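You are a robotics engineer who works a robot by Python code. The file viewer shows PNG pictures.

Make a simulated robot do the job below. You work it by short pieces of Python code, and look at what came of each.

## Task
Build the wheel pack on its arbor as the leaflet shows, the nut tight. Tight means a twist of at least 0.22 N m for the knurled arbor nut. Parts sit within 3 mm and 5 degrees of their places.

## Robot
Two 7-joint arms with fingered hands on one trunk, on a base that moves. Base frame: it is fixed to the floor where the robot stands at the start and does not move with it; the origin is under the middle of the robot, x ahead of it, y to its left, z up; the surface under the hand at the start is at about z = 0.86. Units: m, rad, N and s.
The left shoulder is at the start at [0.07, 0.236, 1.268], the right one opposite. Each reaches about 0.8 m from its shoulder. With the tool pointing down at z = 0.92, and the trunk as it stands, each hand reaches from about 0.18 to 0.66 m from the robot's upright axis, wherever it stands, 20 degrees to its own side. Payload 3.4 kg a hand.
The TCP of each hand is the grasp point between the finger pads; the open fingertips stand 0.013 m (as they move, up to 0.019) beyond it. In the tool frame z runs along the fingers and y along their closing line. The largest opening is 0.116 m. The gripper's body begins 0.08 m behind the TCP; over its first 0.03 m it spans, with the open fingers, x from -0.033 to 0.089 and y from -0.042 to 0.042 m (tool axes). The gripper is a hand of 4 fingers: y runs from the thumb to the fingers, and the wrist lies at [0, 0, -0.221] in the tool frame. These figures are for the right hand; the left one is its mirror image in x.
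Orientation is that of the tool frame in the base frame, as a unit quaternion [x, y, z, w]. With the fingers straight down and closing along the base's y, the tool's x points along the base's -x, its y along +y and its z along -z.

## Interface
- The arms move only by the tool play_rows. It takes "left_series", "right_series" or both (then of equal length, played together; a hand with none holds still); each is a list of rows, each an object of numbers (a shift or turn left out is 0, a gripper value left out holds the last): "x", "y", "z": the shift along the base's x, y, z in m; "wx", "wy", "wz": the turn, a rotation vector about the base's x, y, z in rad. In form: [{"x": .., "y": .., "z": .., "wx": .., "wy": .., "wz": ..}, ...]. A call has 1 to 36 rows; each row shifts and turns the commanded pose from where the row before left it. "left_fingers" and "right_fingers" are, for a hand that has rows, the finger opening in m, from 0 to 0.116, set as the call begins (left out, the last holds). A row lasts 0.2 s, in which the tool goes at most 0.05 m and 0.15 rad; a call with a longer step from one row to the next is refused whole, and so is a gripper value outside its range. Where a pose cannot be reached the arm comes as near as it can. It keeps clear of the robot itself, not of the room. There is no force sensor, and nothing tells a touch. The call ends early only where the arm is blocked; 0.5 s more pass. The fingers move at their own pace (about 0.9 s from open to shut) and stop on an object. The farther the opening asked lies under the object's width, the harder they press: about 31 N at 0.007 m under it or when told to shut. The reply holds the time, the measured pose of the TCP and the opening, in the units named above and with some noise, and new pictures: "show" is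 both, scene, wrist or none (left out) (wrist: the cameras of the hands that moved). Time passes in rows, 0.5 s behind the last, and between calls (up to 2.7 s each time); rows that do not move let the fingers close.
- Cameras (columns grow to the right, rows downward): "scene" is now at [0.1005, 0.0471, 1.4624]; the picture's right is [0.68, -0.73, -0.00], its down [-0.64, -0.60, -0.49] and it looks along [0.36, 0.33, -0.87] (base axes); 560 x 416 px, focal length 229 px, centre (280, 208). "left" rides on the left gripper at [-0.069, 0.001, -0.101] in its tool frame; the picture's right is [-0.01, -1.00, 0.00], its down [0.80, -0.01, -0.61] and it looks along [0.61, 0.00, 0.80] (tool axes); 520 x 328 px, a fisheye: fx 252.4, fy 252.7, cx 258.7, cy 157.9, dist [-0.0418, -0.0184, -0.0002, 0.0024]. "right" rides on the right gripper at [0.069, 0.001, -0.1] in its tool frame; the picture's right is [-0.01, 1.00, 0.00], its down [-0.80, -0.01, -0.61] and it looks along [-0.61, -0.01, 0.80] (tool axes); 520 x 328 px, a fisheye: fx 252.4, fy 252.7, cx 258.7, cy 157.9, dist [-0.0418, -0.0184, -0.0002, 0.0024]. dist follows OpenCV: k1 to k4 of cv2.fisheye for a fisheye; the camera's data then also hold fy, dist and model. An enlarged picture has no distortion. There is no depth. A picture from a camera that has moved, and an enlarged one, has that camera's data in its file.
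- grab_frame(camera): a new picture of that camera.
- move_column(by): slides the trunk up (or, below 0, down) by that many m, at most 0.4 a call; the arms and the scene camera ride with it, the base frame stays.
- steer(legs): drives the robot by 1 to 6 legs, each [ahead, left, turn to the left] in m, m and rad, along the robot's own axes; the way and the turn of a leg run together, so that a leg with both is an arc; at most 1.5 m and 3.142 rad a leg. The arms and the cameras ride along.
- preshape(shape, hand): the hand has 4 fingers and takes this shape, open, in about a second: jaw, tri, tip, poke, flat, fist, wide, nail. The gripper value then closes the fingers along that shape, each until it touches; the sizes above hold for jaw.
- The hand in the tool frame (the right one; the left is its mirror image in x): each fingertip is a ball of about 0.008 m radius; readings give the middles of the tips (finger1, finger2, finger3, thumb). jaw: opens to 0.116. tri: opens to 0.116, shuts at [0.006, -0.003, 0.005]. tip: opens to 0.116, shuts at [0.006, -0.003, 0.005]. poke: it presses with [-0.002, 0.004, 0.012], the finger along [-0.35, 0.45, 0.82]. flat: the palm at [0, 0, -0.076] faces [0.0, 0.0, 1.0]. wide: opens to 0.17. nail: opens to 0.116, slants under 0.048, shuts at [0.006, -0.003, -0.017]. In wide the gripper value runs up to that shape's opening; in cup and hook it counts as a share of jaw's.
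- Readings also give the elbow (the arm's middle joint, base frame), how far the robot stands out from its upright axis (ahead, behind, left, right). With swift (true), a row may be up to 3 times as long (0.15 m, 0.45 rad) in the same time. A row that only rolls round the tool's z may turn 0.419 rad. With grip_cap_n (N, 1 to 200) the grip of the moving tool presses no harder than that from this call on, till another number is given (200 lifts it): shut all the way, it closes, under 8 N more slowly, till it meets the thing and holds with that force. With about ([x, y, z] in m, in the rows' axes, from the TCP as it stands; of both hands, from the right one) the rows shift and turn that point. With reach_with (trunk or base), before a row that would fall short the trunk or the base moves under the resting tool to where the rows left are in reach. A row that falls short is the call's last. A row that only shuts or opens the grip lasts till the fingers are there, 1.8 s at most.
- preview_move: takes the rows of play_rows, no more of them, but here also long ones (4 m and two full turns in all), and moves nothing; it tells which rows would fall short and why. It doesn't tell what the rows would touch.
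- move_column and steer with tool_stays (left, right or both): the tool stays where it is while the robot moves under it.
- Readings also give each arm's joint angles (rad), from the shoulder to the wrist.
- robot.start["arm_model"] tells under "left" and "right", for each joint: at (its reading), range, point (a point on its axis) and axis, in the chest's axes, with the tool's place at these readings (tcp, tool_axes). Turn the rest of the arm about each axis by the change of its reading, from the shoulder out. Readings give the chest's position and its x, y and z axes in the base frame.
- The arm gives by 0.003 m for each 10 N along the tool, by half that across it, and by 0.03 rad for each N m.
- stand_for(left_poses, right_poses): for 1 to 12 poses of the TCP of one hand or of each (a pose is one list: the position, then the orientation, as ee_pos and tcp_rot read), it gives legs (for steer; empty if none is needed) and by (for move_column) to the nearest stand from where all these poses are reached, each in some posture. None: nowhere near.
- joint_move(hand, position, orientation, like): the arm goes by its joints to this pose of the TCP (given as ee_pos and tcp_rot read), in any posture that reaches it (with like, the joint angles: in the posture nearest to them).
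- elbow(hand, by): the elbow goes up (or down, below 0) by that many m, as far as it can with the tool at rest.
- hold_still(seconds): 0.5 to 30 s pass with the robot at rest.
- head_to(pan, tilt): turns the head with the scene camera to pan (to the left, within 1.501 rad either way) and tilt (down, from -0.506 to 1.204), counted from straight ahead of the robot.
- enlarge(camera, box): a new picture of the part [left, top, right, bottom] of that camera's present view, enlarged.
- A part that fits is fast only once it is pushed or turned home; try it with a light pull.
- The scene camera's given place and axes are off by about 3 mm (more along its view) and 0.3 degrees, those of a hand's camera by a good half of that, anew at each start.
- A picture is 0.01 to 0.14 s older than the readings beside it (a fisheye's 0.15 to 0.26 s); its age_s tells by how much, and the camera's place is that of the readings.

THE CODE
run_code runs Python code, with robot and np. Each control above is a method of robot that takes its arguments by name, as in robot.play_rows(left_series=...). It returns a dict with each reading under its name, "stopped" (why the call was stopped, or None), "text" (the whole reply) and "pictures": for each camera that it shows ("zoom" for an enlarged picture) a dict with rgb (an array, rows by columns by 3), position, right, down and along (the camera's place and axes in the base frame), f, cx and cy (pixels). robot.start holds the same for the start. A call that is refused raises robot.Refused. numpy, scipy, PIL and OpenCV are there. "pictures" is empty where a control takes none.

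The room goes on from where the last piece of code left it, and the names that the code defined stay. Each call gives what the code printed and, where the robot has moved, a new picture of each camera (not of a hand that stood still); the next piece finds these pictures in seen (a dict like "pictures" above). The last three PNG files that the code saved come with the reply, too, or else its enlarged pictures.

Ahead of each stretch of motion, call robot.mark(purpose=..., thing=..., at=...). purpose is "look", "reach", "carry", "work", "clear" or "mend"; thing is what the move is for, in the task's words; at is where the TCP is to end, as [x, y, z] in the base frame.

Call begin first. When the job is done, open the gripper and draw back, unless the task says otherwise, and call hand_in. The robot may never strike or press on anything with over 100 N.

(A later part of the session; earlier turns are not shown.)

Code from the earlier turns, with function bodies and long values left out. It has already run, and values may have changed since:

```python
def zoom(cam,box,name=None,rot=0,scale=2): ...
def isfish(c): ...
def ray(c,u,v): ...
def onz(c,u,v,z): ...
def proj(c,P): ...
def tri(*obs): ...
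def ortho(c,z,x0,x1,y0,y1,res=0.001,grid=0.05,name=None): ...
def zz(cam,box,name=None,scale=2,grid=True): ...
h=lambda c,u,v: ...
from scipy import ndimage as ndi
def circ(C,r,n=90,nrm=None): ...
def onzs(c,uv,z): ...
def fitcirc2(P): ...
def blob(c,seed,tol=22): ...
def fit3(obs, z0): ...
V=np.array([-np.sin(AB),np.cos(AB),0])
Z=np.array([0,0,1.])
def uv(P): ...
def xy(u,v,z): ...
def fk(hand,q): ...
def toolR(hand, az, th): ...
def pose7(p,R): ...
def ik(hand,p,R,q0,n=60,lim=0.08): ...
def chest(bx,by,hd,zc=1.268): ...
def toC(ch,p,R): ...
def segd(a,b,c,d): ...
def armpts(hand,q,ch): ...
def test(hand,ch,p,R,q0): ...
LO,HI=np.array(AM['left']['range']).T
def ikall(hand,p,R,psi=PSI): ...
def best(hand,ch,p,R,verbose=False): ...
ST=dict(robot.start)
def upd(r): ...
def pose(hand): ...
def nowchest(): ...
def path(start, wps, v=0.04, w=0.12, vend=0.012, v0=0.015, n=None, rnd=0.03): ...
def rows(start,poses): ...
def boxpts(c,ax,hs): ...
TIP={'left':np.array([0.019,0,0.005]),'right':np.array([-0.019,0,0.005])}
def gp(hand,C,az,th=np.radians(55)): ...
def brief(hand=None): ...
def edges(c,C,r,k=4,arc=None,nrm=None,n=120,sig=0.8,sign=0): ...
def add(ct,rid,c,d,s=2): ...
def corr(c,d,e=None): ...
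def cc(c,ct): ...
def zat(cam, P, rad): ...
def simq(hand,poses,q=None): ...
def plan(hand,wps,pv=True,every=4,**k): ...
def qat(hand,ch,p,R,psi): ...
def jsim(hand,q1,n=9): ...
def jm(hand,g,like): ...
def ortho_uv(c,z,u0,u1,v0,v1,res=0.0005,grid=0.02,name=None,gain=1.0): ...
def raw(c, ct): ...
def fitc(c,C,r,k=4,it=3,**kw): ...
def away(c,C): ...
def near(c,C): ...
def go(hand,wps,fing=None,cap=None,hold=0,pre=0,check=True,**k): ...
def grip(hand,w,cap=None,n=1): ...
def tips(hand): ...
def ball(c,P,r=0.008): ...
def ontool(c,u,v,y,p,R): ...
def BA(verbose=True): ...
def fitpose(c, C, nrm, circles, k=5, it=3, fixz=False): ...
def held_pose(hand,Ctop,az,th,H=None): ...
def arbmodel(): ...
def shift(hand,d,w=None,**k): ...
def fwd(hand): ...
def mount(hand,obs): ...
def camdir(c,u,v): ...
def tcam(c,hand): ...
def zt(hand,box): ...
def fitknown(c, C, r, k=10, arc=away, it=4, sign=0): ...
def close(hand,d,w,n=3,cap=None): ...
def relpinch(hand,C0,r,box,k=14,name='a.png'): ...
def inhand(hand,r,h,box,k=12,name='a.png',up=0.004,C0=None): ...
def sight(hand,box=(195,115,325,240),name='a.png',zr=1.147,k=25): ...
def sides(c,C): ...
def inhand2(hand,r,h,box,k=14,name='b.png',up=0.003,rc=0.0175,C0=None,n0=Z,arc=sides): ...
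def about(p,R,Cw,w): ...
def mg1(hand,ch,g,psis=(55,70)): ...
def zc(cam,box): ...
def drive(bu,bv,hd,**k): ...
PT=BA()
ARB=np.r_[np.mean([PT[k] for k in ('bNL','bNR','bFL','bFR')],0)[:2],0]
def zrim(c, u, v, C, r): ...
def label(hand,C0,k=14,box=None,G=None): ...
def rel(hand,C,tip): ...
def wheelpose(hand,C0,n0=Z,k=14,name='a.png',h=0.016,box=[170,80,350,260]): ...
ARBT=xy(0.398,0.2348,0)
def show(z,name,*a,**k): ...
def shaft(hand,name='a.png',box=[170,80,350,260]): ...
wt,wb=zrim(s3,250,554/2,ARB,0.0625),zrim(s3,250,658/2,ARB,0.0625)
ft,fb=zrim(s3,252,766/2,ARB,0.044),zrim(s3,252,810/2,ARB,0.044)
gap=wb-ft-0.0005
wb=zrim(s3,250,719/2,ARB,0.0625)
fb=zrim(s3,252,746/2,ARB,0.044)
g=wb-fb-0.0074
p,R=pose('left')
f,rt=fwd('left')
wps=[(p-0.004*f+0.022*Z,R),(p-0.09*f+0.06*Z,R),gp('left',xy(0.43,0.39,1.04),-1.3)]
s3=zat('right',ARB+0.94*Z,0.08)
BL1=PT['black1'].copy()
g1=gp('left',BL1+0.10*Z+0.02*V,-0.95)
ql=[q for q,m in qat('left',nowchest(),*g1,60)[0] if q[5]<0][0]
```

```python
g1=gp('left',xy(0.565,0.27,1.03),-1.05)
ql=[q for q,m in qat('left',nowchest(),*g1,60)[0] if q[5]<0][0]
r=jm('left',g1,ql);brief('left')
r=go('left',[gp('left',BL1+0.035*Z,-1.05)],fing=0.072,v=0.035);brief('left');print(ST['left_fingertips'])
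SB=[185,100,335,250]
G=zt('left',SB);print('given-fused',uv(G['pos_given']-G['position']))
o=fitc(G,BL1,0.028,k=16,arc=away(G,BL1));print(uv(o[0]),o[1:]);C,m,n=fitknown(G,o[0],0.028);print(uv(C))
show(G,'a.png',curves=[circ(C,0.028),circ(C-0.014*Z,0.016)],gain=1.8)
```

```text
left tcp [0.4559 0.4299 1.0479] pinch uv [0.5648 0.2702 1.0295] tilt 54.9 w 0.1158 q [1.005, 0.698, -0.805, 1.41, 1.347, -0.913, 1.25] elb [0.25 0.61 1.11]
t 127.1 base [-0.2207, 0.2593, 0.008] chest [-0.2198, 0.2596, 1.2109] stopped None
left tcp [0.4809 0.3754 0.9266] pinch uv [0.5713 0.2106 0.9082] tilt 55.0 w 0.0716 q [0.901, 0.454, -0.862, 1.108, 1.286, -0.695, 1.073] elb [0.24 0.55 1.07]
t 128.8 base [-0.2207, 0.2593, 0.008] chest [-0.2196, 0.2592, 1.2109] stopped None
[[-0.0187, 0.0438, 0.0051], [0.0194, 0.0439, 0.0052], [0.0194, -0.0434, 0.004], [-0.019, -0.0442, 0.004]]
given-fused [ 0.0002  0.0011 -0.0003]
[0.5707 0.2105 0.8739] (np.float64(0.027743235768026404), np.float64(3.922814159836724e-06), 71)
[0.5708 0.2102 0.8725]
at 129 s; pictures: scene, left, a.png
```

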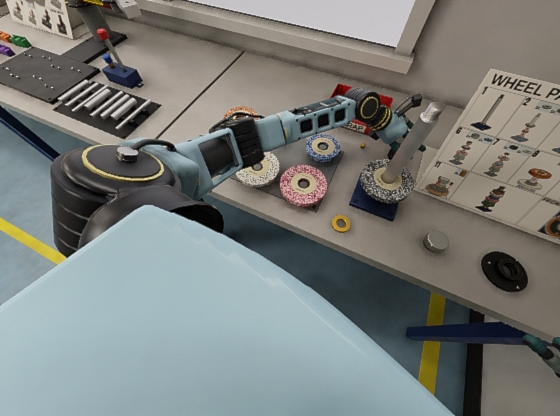

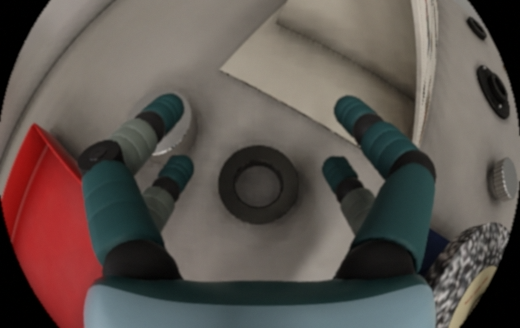

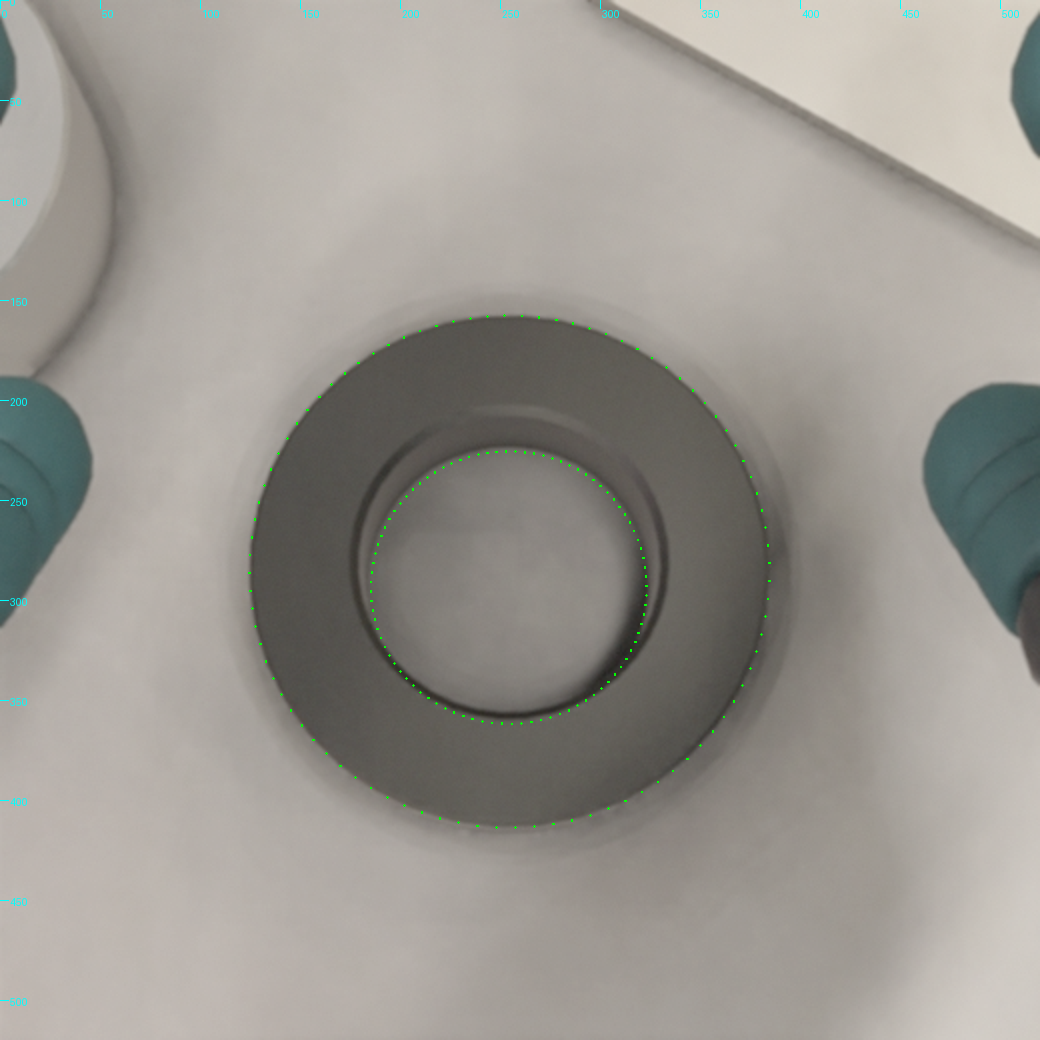

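```python
RS=0.0278
def pick_ring(hand,C,r,depth,w,box=SB,fw=0.0007,gain=1.8):
    p,R=pose(hand);f,rt=fwd(hand)
    go(hand,[(C-depth*Z-fw*f-R@TIP[hand],R)],v=0.018,vend=0.004,check=False)
    G=zt(hand,box);C,m,n=fitknown(G,C,r,k=18);d=rel(hand,C,TIP[hand]);show(G,'a.png',curves=[circ(C,r)],gain=gain)
    e=d-depth*Z-fw*f
    if np.linalg.norm(e)>0.005 or m>0.0003: print('check first',e,m);return None
    close(hand,e,w,n=3);print('closed',ST[hand+'_grip_width'],ST[hand+'_fingertips']);return C
C,m,n=fitknown(G,C,RS)
C=pick_ring('left',C,RS,0.0042,0.038)
HELD=inhand('left',RS,0.014,SB,name='b.png')
```

```text
part rel pinch: fwd -1.0 right -1.3 up 3.3 mm [0.5699 0.2125 0.8737]
closed 0.0333 [[-0.0194, 0.0009, -0.0049], [0.0191, 0.0331, 0.0039], [0.0187, -0.0318, 0.0046], [-0.0193, -0.0104, -0.0014]]
held: fwd 0.4 right 1.4 up 0.6 mm; res 0.19
at 131 s; pictures: scene, left, a.png, b.png
```

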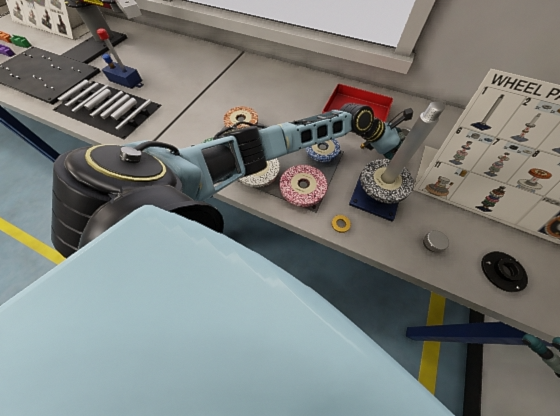

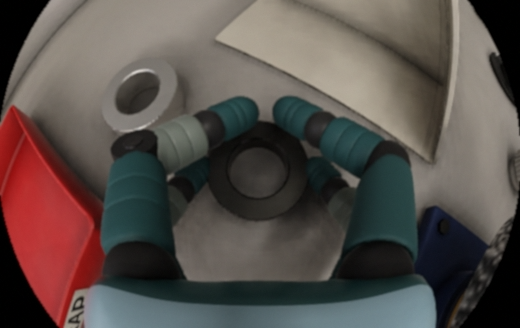

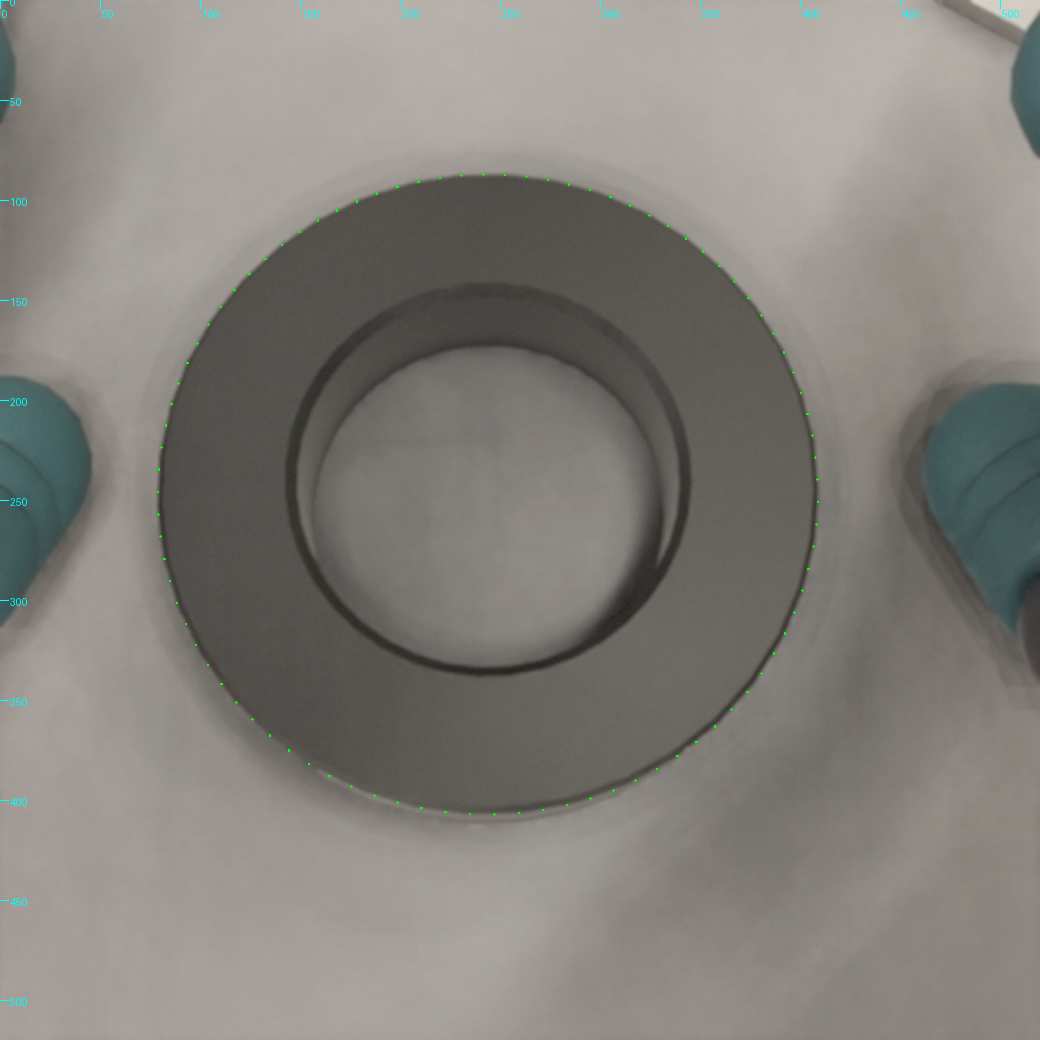

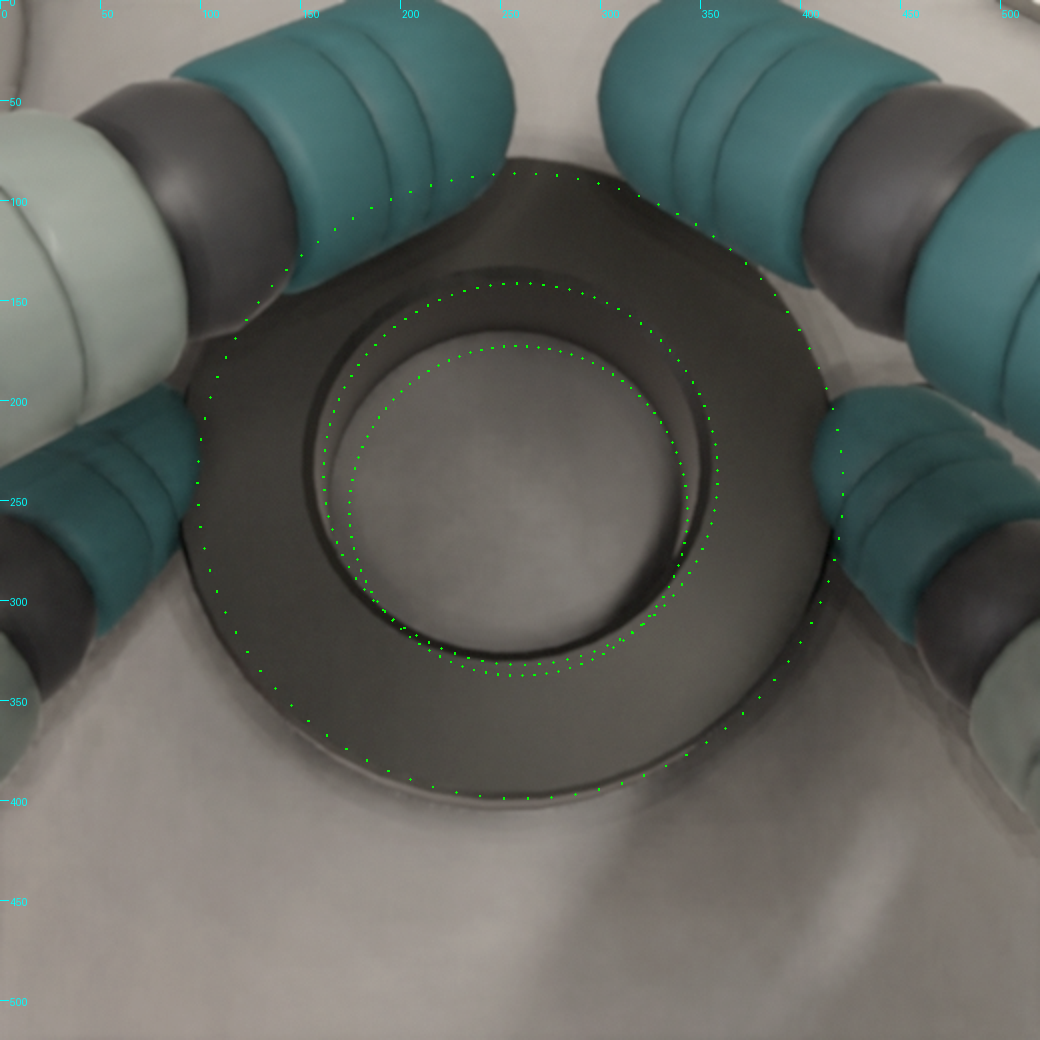

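```python
robot.mark(purpose='carry',thing='black spacer',at=gp('left',ARB+0.955*Z,-1.45)[0].tolist())
p,R=pose('left');HELD=dict(c=TIP['left']+R.T@(0.0035*Z+0.0005*fwd('left')[0]),h=0.014,r=RS)
TH=np.radians(55)
wps=[(p+0.05*Z,R),held_pose('left',xy(0.55,0.27,1.06),-1.15,TH),held_pose('left',xy(0.49,0.29,1.18),-1.3,TH),held_pose('left',ARBT+1.176*Z,-1.5,TH)]
rw=plan('left',wps,v=0.04,rnd=0.04,vend=0.006,v0=0.005)
r=go('left',wps,v=0.04,rnd=0.04,vend=0.006,v0=0.005,pre=1);brief('left');print(ST['left_fingertips'])
HELD=inhand('left',RS,0.014,SB,name='b.png',k=16)
d=sight('left',zr=1.151)
s3=zat('right',ARB+1.16*Z,0.06);show(s3,'c.png',gain=1.3)
```

```text
left 15 rows
   0 True [ 0.87  0.42 -0.85  1.04  1.32 -0.66  0.98] [0.24 0.54 1.06] 0.135
   4 True [ 0.97  0.63 -0.79  1.35  1.37 -0.91  1.14] [0.25 0.59 1.1 ] 0.148
   8 True [ 1.13  0.77 -0.67  1.54  1.56 -1.22  1.17] [0.25 0.63 1.14] 0.149
   12 True [ 1.14  0.76 -0.66  1.75  1.65 -1.29  1.25] [0.25 0.63 1.15] 0.112
   14 True [ 1.14  0.75 -0.66  1.79  1.66 -1.29  1.26] [0.25 0.62 1.14] 0.104
   every row is in reach
left tcp [0.3077 0.345  1.1893] pinch uv [0.4002 0.2371 1.1708] tilt 55.4 w 0.0413 q [1.154, 0.771, -0.691, 1.794, 1.682, -1.265, 1.258] elb [0.26 0.63 1.15]
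t 135.2 base [-0.2207, 0.2594, 0.008] chest [-0.2198, 0.2596, 1.2114] stopped None
[[-0.019, 0.0275, 0.0055], [0.019, 0.0326, 0.0051], [0.0193, -0.0315, 0.0052], [-0.0189, -0.0273, 0.0042]]
held: fwd 0.7 right 0.3 up 2.7 mm; res 0.05
arbor rel bore: fwd -1.6 right 3.8 mm, part top above rim 22.5 mm; r 14.1 res 0.30 n 63 [0.3961 0.2376 1.151 ]
at 135 s; pictures: scene, left, b.png, a.png, c.png
```

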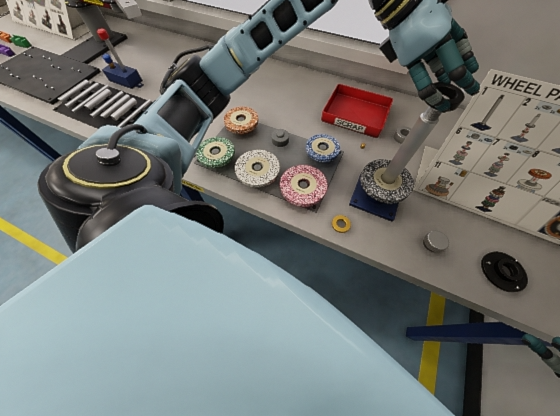

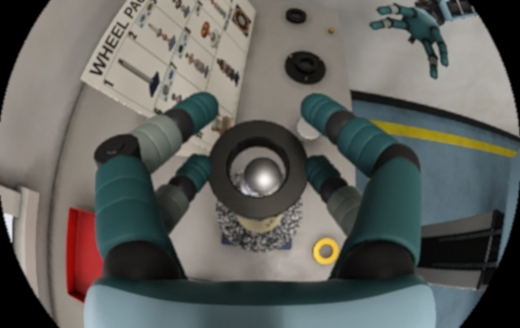

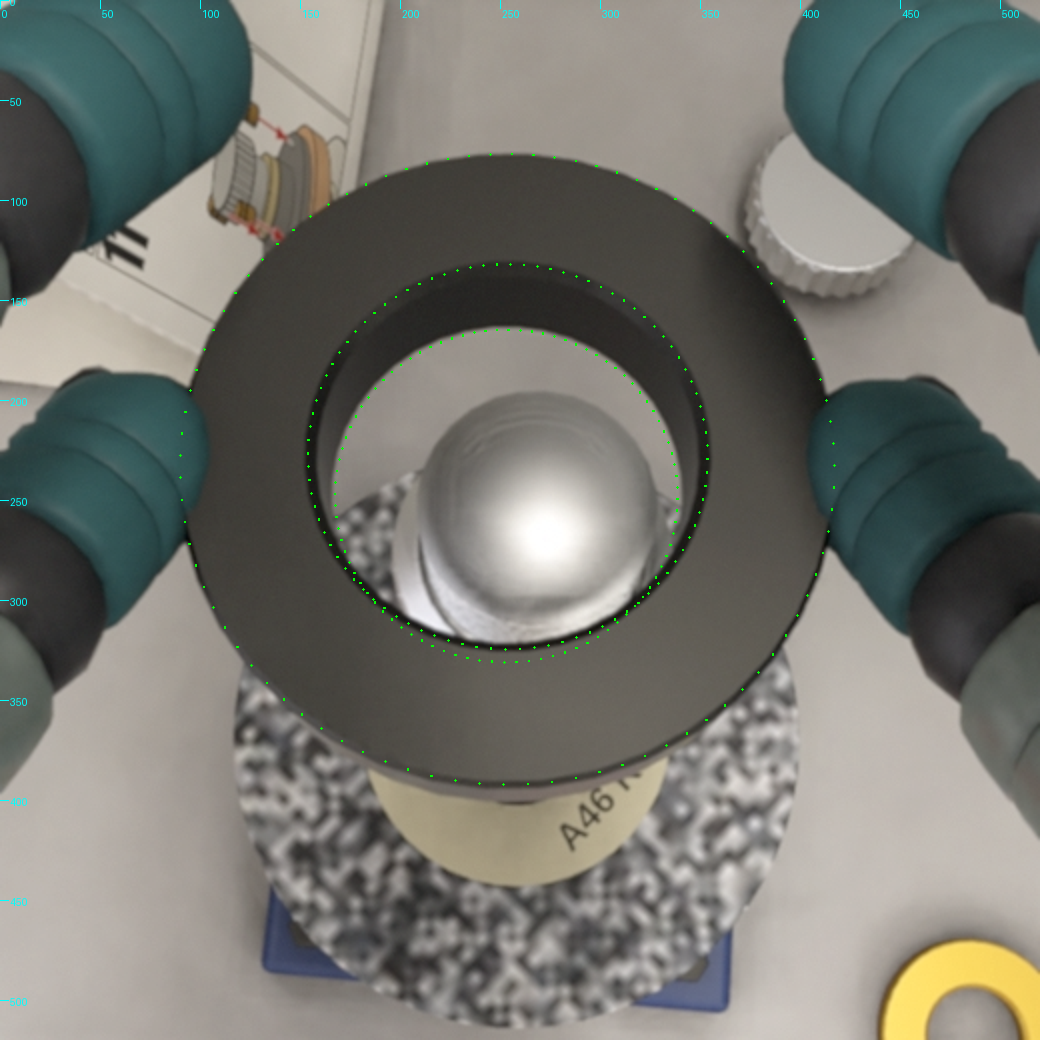

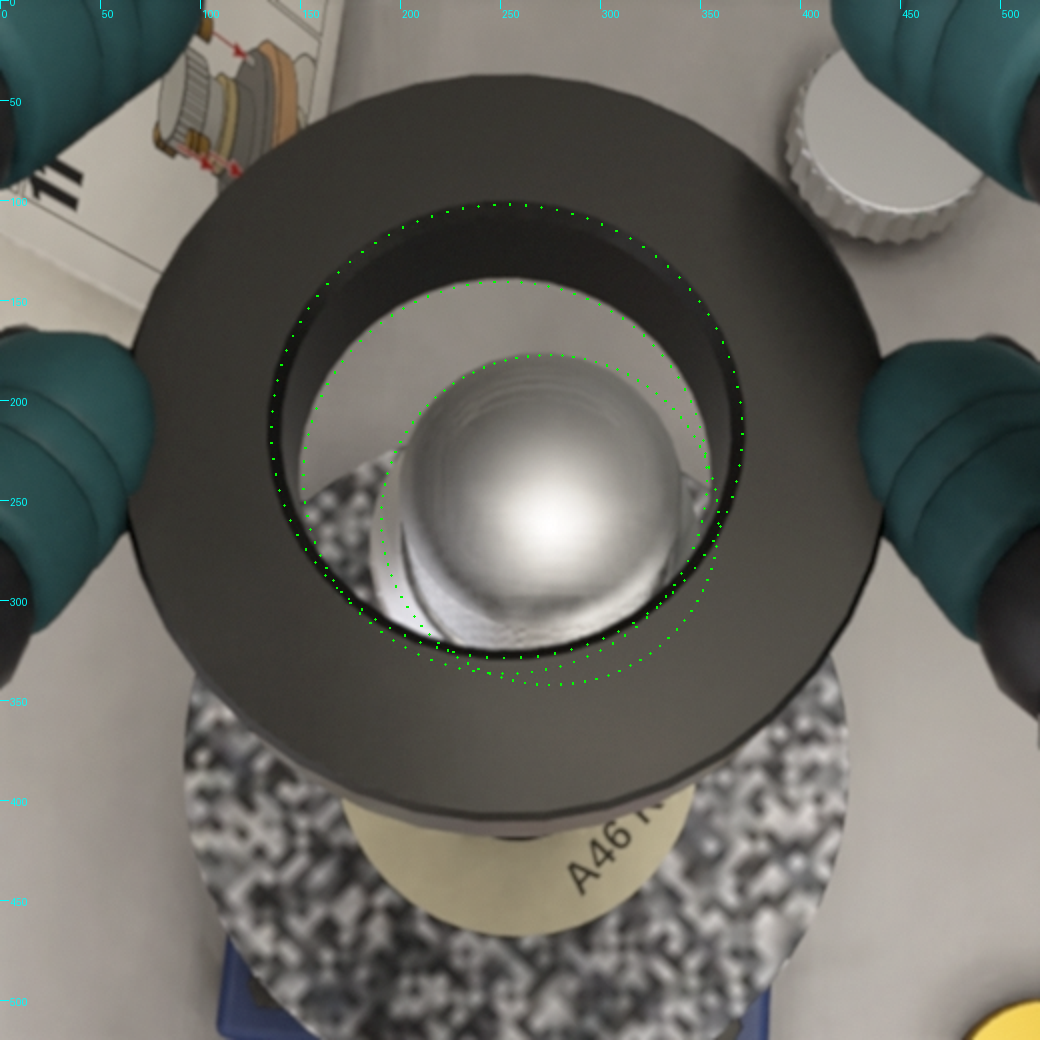

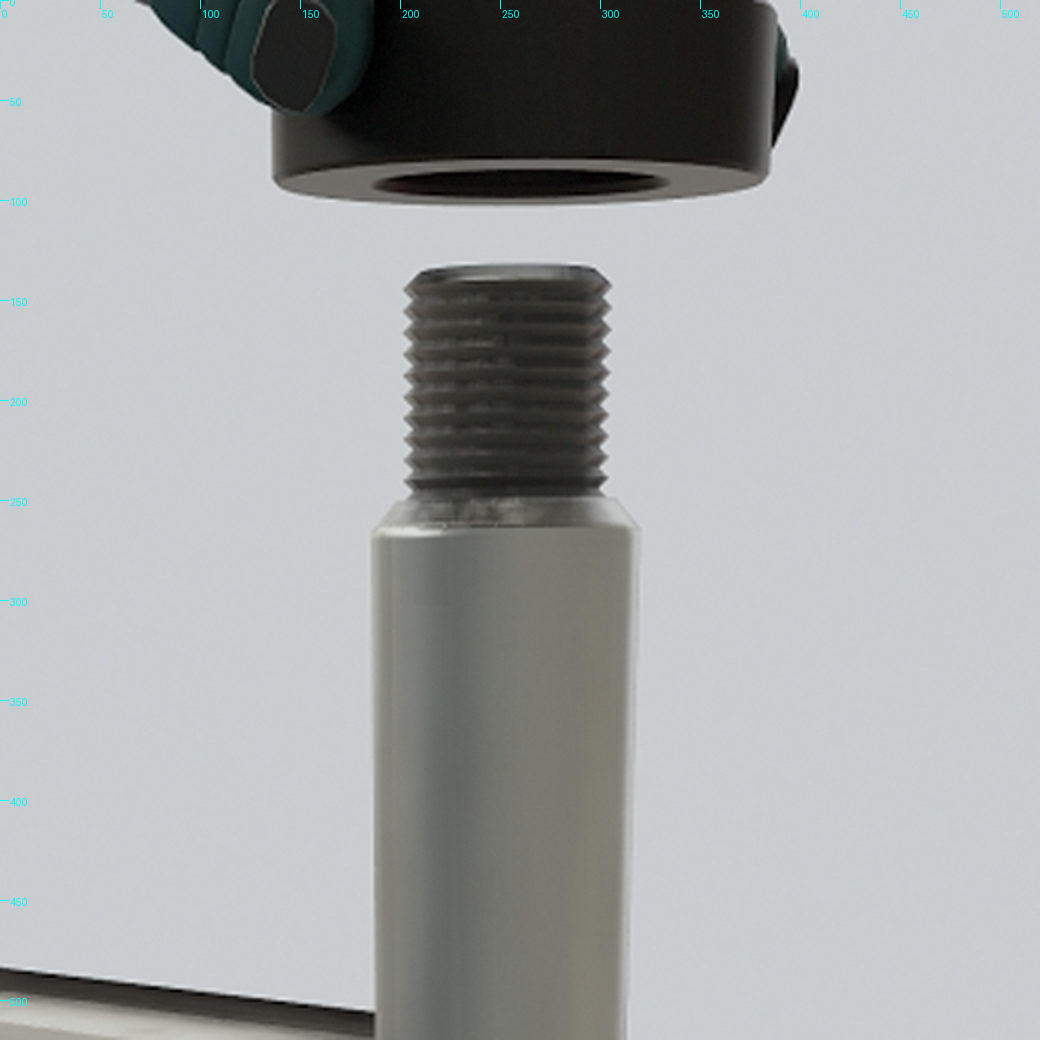

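```python
def seek(c,C,r,rng=0.007,arc=None,step=0.0004,sign=0):
    # best place of a level circle of known radius, by edge strength
    g=ndi.gaussian_filter(np.sqrt(c['rgb'].astype(float)).mean(2),1.2);P0=circ(np.zeros(3),1,72)
    if arc: P0=P0[[arc(q) for q in P0]]
    o=np.arange(-rng,rng+1e-9,step);X,Y=np.meshgrid(o,o);Cs=np.asarray(C)+np.c_[X.ravel(),Y.ravel(),0*X.ravel()]
    def val(rr):
        q=proj(c,Cs[:,None,:]+rr*P0[None]);return ndi.map_coordinates(g,[q[...,1]-0.5,q[...,0]-0.5],order=1,mode='nearest')
    e=val(r+0.0004)-val(r-0.0004);e=abs(e) if sign==0 else np.maximum(sign*e,0)
    s=np.sqrt(e).mean(1);return Cs[s.argmax()]
def fararc(c,C,lim=-0.1):
    d=(np.array(C)-c['position'])[:2];d/=np.linalg.norm(d);return lambda q:q[:2]@d>lim*np.linalg.norm(q[:2])
def sight(hand,box=(195,115,325,240),name='a.png',zr=1.151):
    p,R=pose(hand);G=zt(hand,box);C=p+R@HELD['c'];A=ARBT+zr*Z
    A=seek(G,A,0.0121,arc=fararc(G,A));A,r,m,n=fitc(G,A,0.0121,k=4,it=2,arc=fararc(G,A))
    f,rt=fwd(hand);d=A-C;print('arbor rel bore: fwd %.1f right %.1f mm, part top above rim %.1f mm; r %.1f res %.2f n %d'%(d@f*1e3,d@rt*1e3,-d[2]*1e3,r*1e3,m*1e3,n),uv(A))
    show(G,name,curves=[circ(A,r),circ(C,0.017)],gain=1.2)
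    return d*[1,1,0] if abs(r-0.0121)<0.0005 and m<0.00015 else None
def slide(hand,d,ztop,check=True):
    p,R=pose(hand);C=p+R@HELD['c'];st=(p,R)
    a=path(st,[(p+d-0.006*Z,R),(p+d-0.065*Z,R)],v=0.013,v0=0.005,vend=0.02,rnd=0.002) if C[2]-0.065>ztop+0.01 else []
    b=path(a[-1] if a else st,([] if a else [(p+d-0.006*Z,R)])+[(p+d+(ztop-C[2])*Z,R)],v=0.022 if a else 0.012,v0=0.019 if a else 0.005,vend=0.003,rnd=0.002)
    rw=rows(st,a+b);t=robot.preview_move(**{hand+'_series':rw})['text'].split('\n')[0]
    if 'every row is in reach' not in t: print('NOT MOVED',t);return None
    r=upd(robot.play_rows(**{hand+'_series':rw}));p,R=pose(hand);print('part top at',uv(p+R@HELD['c']),r['stopped']);return r
d=sight('left')
if d is not None:
    r=slide('left',d,0.9455+0.014+0.0015);brief('left');print(ST['left_fingertips'])
    G=shaft('left',name='b.png')
    s3=zat('right',ARB+0.955*Z,0.07);show(s3,'c.png',gain=1.5)
```

```text
arbor rel bore: fwd 0.8 right 3.1 mm, part top above rim 22.5 mm; r 11.9 res 0.03 n 64 [0.397  0.2354 1.151 ]
part top at [0.3968 0.2365 0.9607] None
left tcp [0.3046 0.3441 0.9764] pinch uv [0.397  0.2372 0.9579] tilt 55.3 w 0.0413 q [0.695, 0.834, -0.799, 1.806, 1.566, -0.89, 0.935] elb [0.2  0.66 1.07]
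t 138.9 base [-0.2207, 0.2593, 0.008] chest [-0.219, 0.2599, 1.21] stopped None
[[-0.019, 0.0275, 0.0055], [0.0192, 0.0328, 0.0051], [0.0193, -0.0315, 0.0052], [-0.0189, -0.0273, 0.0042]]
at 139 s; pictures: scene, left, a.png, b.png, c.png
```

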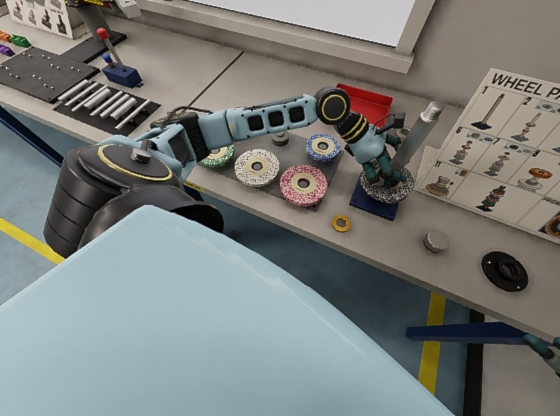

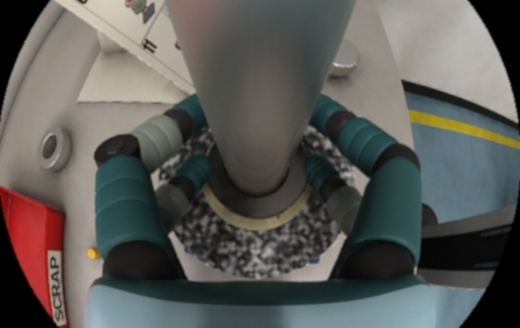

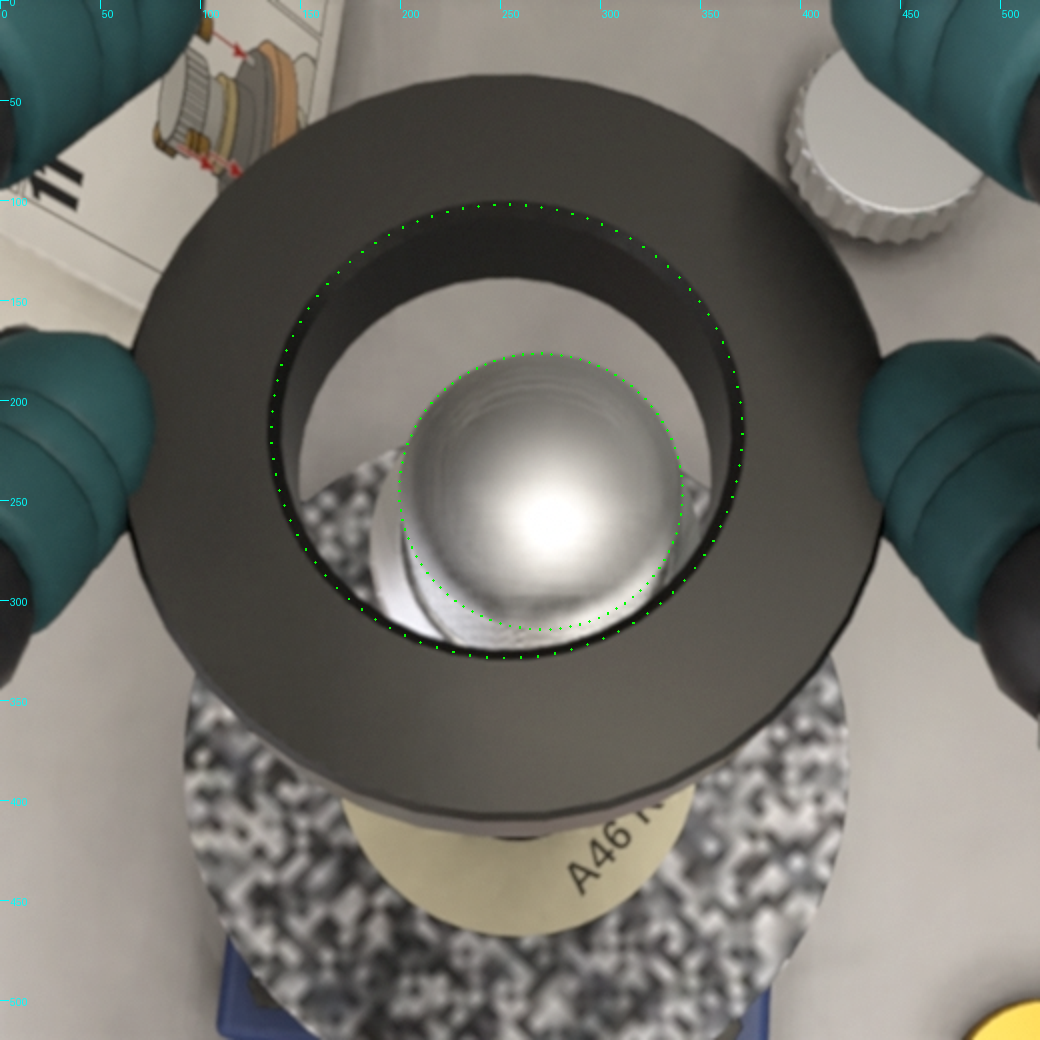

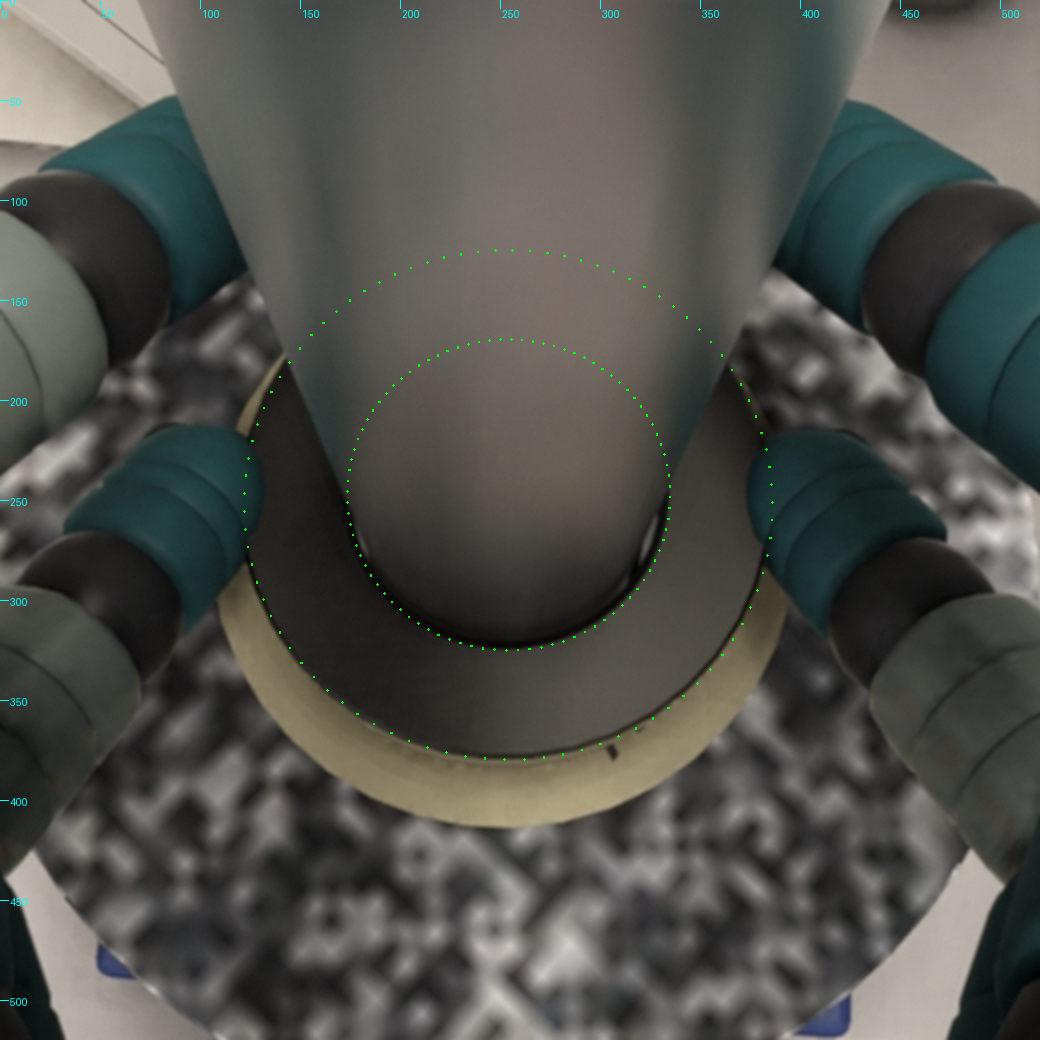

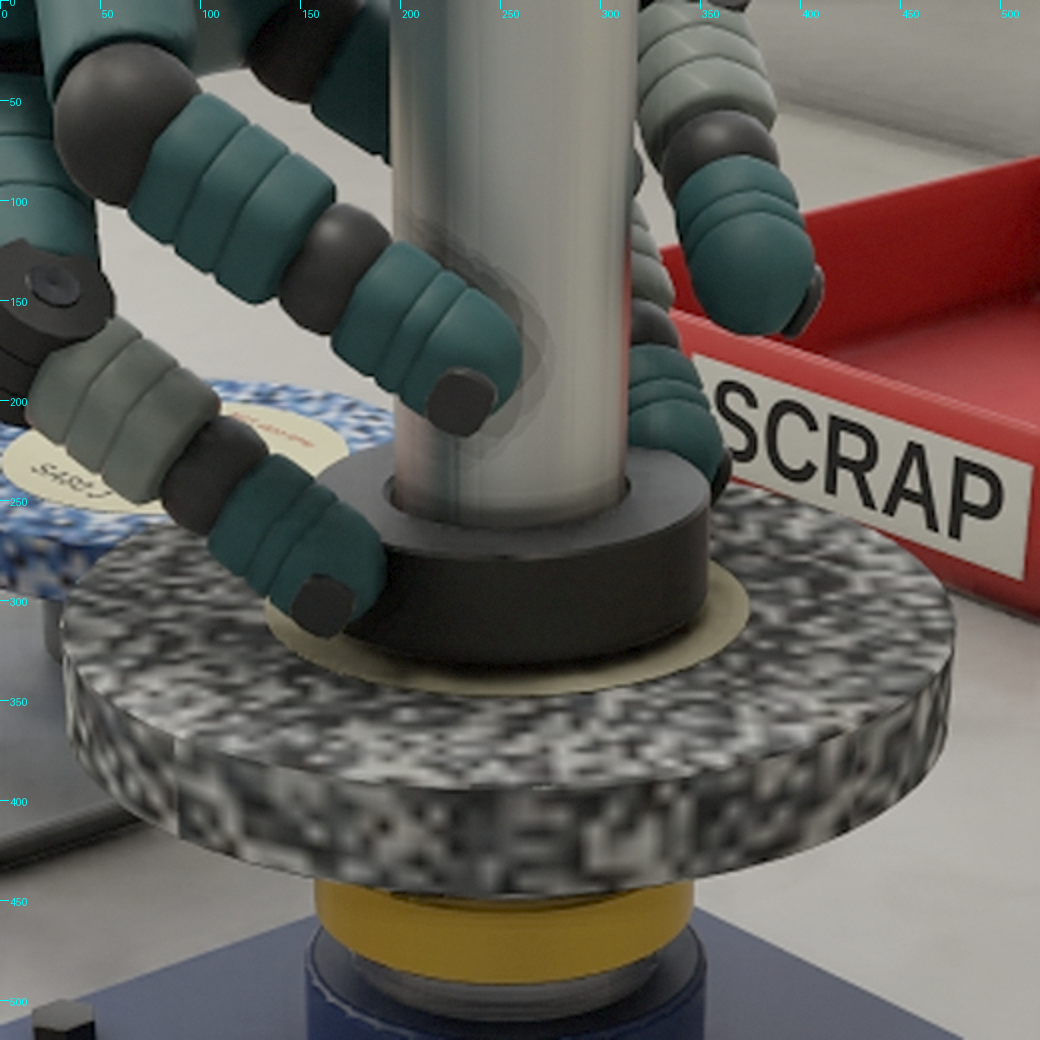

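```python
print('black',zrim(s3,250,558/2,ARB,0.028),zrim(s3,250,664/2,ARB,0.028),'wheel',zrim(s3,250,787/2,ARB,0.0625))
def simc(hand,ch,q,start,wps,n=25):
    out=[]
    for p,R in path(start,wps,n=n):
        q,ok=ik(hand,*toC(ch,p,R),q,lim=0.03);out.append(np.r_[q,ok])
    return q,np.array(out)
def margin(o): return round(float(np.minimum(o[:,:7]-LO,HI-o[:,:7]).min()),2),bool(o[:,7].all()),round(float(o[:,1].max()),2),round(float(o[:,5].max()),2)
GREEN=PT['green'].copy();p,R=pose('left');f,rt=fwd('left');q0=np.array(ST['left_joint angles'])
out1=[(p-0.02*f+0.015*Z,R),(p-0.10*f+0.04*Z,R)]
for (bu,bv,hd) in [(-0.128,0.316,0.008),(-0.128,0.316,0.3),(-0.10,0.33,0.45),(-0.14,0.36,0.2)]:
  b=xy(bu,bv,0);ch=chest(b[0],b[1],hd,1.21)
  for az in (-0.8,-1.1):
    mid=gp('left',xy(0.38,0.45,1.0),-1.2)
    q,o0=simc('left',nowchest(),q0,(p,R),out1+[mid])
    q,ok=ik('left',*toC(ch,*mid),q)
    g=gp('left',GREEN-0.007*Z,az)
    q1,o1=simc('left',ch,q,mid,[gp('left',GREEN+0.05*Z,az),g])
    top=gp('left',ARB+1.17*Z,-1.35)
    q2,o2=simc('left',ch,q1,g,[gp('left',GREEN+0.06*Z,az),gp('left',xy(0.38,0.42,1.17),-1.2),top])
    q3,o3=simc('left',ch,q2,top,[gp('left',ARB+0.965*Z,-1.35)])
    print((bu,bv,hd),az,margin(o1),q1.round(2),margin(o2),q2.round(2),margin(o3))
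```

```text
black 0.9633 0.9486 wheel 0.9461
(-0.128, 0.316, 0.008) -0.8 (0.03, True, 2.23, -0.45) [ 1.42  2.16 -2.06  1.79  2.83 -0.7  -0.26] (0.04, True, 2.27, -0.69) [ 1.06  0.74 -0.59  1.9   1.47 -1.3   1.46] (0.55, True, 0.81, -0.89)
(-0.128, 0.316, 0.008) -1.1 (0.03, True, 2.08, -0.46) [ 1.41  1.99 -2.04  1.56  2.83 -1.01 -0.4 ] (0.05, True, 2.14, -0.84) [ 1.26  0.88 -0.85  1.9   1.62 -1.12  1.46] (0.55, True, 0.96, -0.7)
(-0.128, 0.316, 0.3) -0.8 (0.53, True, 1.34, -0.79) [-0.56  1.04  0.42  1.73  1.98 -0.92  0.36] (0.03, False, 2.54, -0.58) [-1.12  2.54  1.31  1.69  2.35 -0.61  1.06] (0.03, False, 2.54, -0.17)
(-0.128, 0.316, 0.3) -1.1 (0.61, True, 1.28, -1.01) [-0.24  1.16  0.12  1.47  2.16 -1.19  0.07] (0.03, False, 2.54, -0.57) [-1.12  2.54  1.31  1.69  2.35 -0.61  1.06] (0.03, False, 2.54, -0.17)
(-0.1, 0.33, 0.45) -0.8 (0.54, True, 1.32, -0.79) [-0.27  1.2   0.01  1.78  2.04 -0.79  0.38] (0.46, True, 1.51, -0.73) [ 1.32  0.12 -0.92  1.47  1.49 -1.22  1.29] (0.53, True, 0.2, -0.92)
(-0.1, 0.33, 0.45) -1.1 (0.62, True, 1.18, -1.11) [ 0.1   1.1  -0.21  1.53  2.06 -1.19  0.15] (0.52, True, 1.22, -1.17) [ 1.31  0.12 -0.91  1.47  1.48 -1.22  1.29] (0.52, True, 0.2, -0.93)
(-0.14, 0.36, 0.2) -0.8 (0.4, True, 1.4, -0.65) [-0.71  0.91  0.57  1.87  1.85 -0.89  0.48] (0.03, False, 2.54, -0.53) [-1.12  2.54  1.31  1.66  2.25 -0.59  1.18] (0.03, False, 2.54, -0.12)
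(-0.14, 0.36, 0.2) -1.1 (0.52, True, 1.33, -0.83) [-0.52  1.05  0.42  1.64  2.07 -1.13  0.17] (0.03, False, 2.54, -0.51) [-1.12  2.54  1.31  1.66  2.25 -0.59  1.18] (0.03, False, 2.54, -0.12)
at 139 s; pictures: none, as the robot has not moved
```

```python
def release(hand,w,down=0.0):
    p,R=pose(hand);rw=[dict(z=-float(down))] if down>0.0005 else []
    if rw: upd(robot.play_rows(**{hand+'_series':rw}))
release('left',0.07,0.0022)
robot.mark(purpose='clear',thing='black spacer',at=gp('left',xy(0.395,0.47,1.0),-1.5)[0].tolist())
p,R=pose('left')
r=go('left',[(p-0.02*f+0.015*Z,R),(p-0.10*f+0.04*Z,R),gp('left',xy(0.395,0.47,0.99),-1.5)],fing=0.10,pre=1,v=0.04,v0=0.008,rnd=0.03);brief('left')
s3=zat('right',ARB+0.955*Z,0.07);show(s3,'c.png',gain=1.5)
robot.mark(purpose='reach',thing='green wheel',at=gp('left',GREEN-0.007*Z,-1.1)[0].tolist())
r=drive(-0.10,0.33,0.45,tool_stays='right');brief()
```

```text
left tcp [0.2311 0.5655 1.0072] pinch uv [0.3971 0.4705 0.9887] tilt 55.2 w 0.0998 q [0.143, 1.597, -0.393, 1.817, 2.529, -0.923, 0.15] elb [0.12 0.77 1.21]
t 142.7 base [-0.2207, 0.2593, 0.008] chest [-0.221, 0.261, 1.2103] stopped None
base uv [-0.0998  0.3319  0.    ] 0.451 None
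left tcp [0.0787 0.7514 1.0068] pinch uv [0.3083 0.6941 0.9883] tilt 55.2 w 0.0998 q [0.141, 1.595, -0.393, 1.815, 2.525, -0.927, 0.15] elb [-0.08  0.85  1.21]
right tcp [0.167  0.0272 1.06  ] pinch uv [ 0.1711 -0.0217  1.0415] tilt 94.7 w 0.1158 q [0.056, 2.164, -1.634, 2.035, 0.777, 1.744, 1.665] elb [ 0.02 -0.13  1.34]
t 146.8 base [-0.1993, 0.2835, 0.451] chest [-0.2001, 0.2839, 1.2098] stopped None
at 147 s; pictures: scene, left, c.png
```

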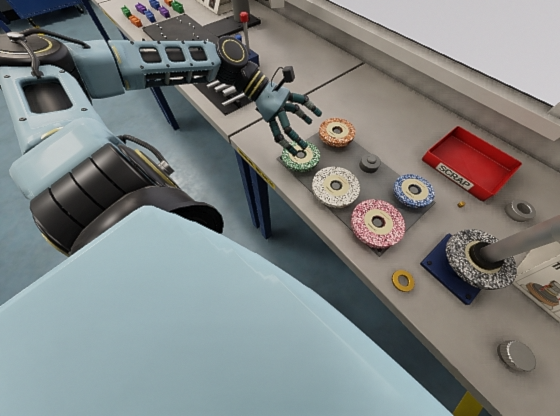

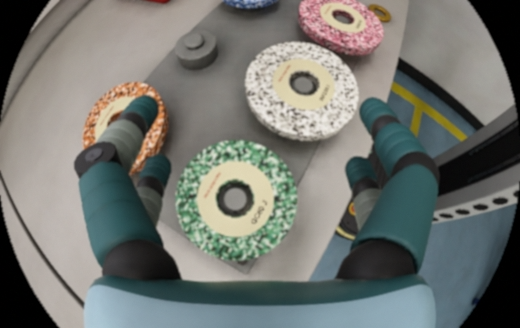

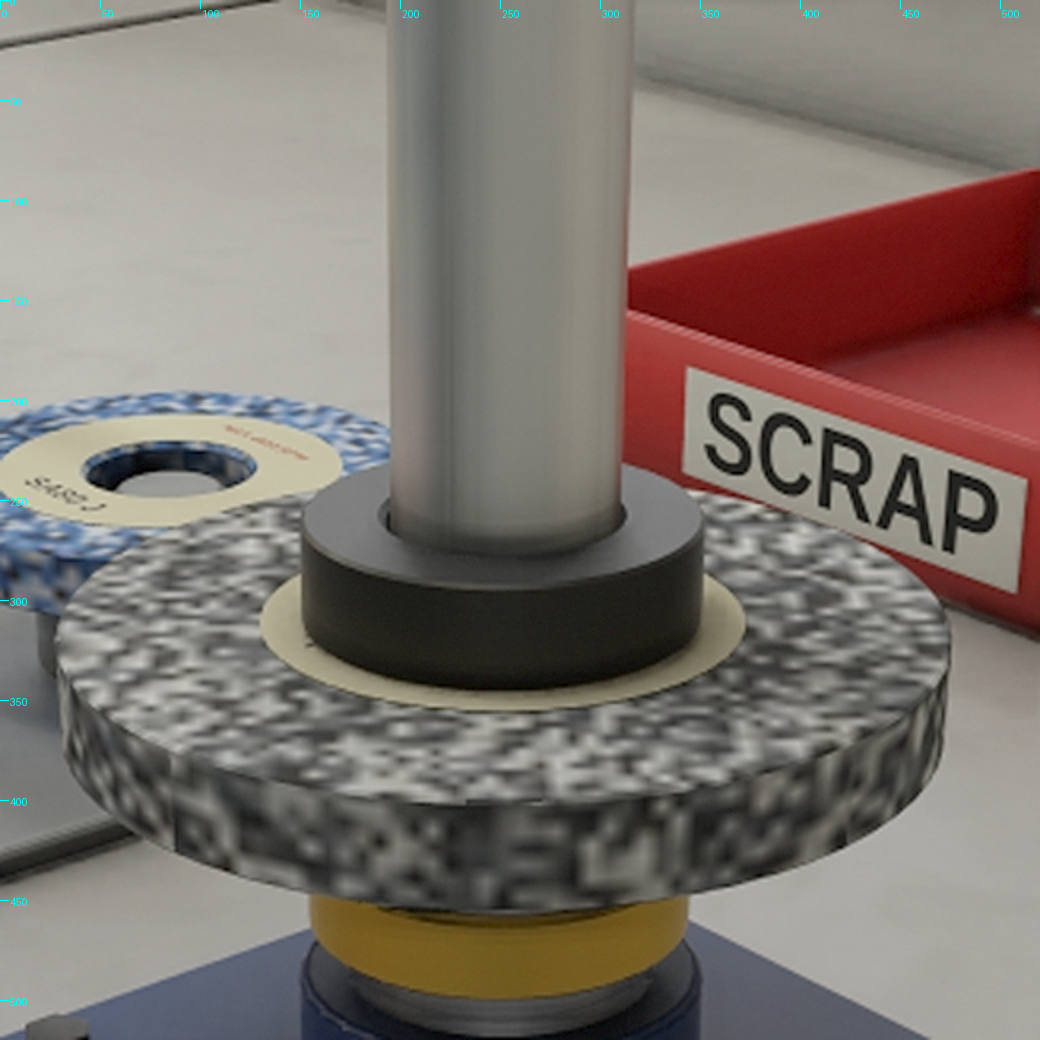

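```python
print('black',zrim(s3,250,585/2,ARB,0.028),zrim(s3,250,690/2,ARB,0.028),'wheel',zrim(s3,250,801/2,ARB,0.0625))
def trip(hand,q,g,pre,via,top,bot):
    ch=nowchest();q1,o1=simc(hand,ch,q,pose(hand),[pre,g]);q2,o2=simc(hand,ch,q1,g,[pre]+via+[top]);q3,o3=simc(hand,ch,q2,top,[bot])
    print(margin(o1),q1.round(2),margin(o2),q2.round(2),margin(o3))
az=-1.1;g=gp('left',GREEN-0.007*Z,az);args=(g,gp('left',GREEN+0.05*Z,az),[gp('left',xy(0.38,0.42,1.17),-1.2)],gp('left',ARB+1.17*Z,-1.35),gp('left',ARB+0.965*Z,-1.35))
trip('left',np.array(ST['left_joint angles']),*args)
st=pose('left');ps=path(st,[args[1],g],n=5)+path(g,[args[1]]+args[2]+[args[3]],n=20)+path(args[3],[args[4]],n=10)
print(robot.preview_move(left_series=rows(st,ps))['text'])
```

```text
black 0.9596 0.945 wheel 0.9441
(0.37, True, 1.56, -0.94) [ 0.24  1.23 -0.47  1.53  2.23 -1.07  0.08] (0.54, True, 1.34, -1.06) [ 1.36  0.14 -0.97  1.46  1.54 -1.17  1.29] (0.54, True, 0.21, -0.88)
every row is in reach
left fingertips at the last pose, as now bent (base frame): [[0.365, 0.36, 0.996], [0.354, 0.379, 0.965], [0.254, 0.319, 0.965], [0.266, 0.3, 0.996]]
at 147 s; pictures: scene
```

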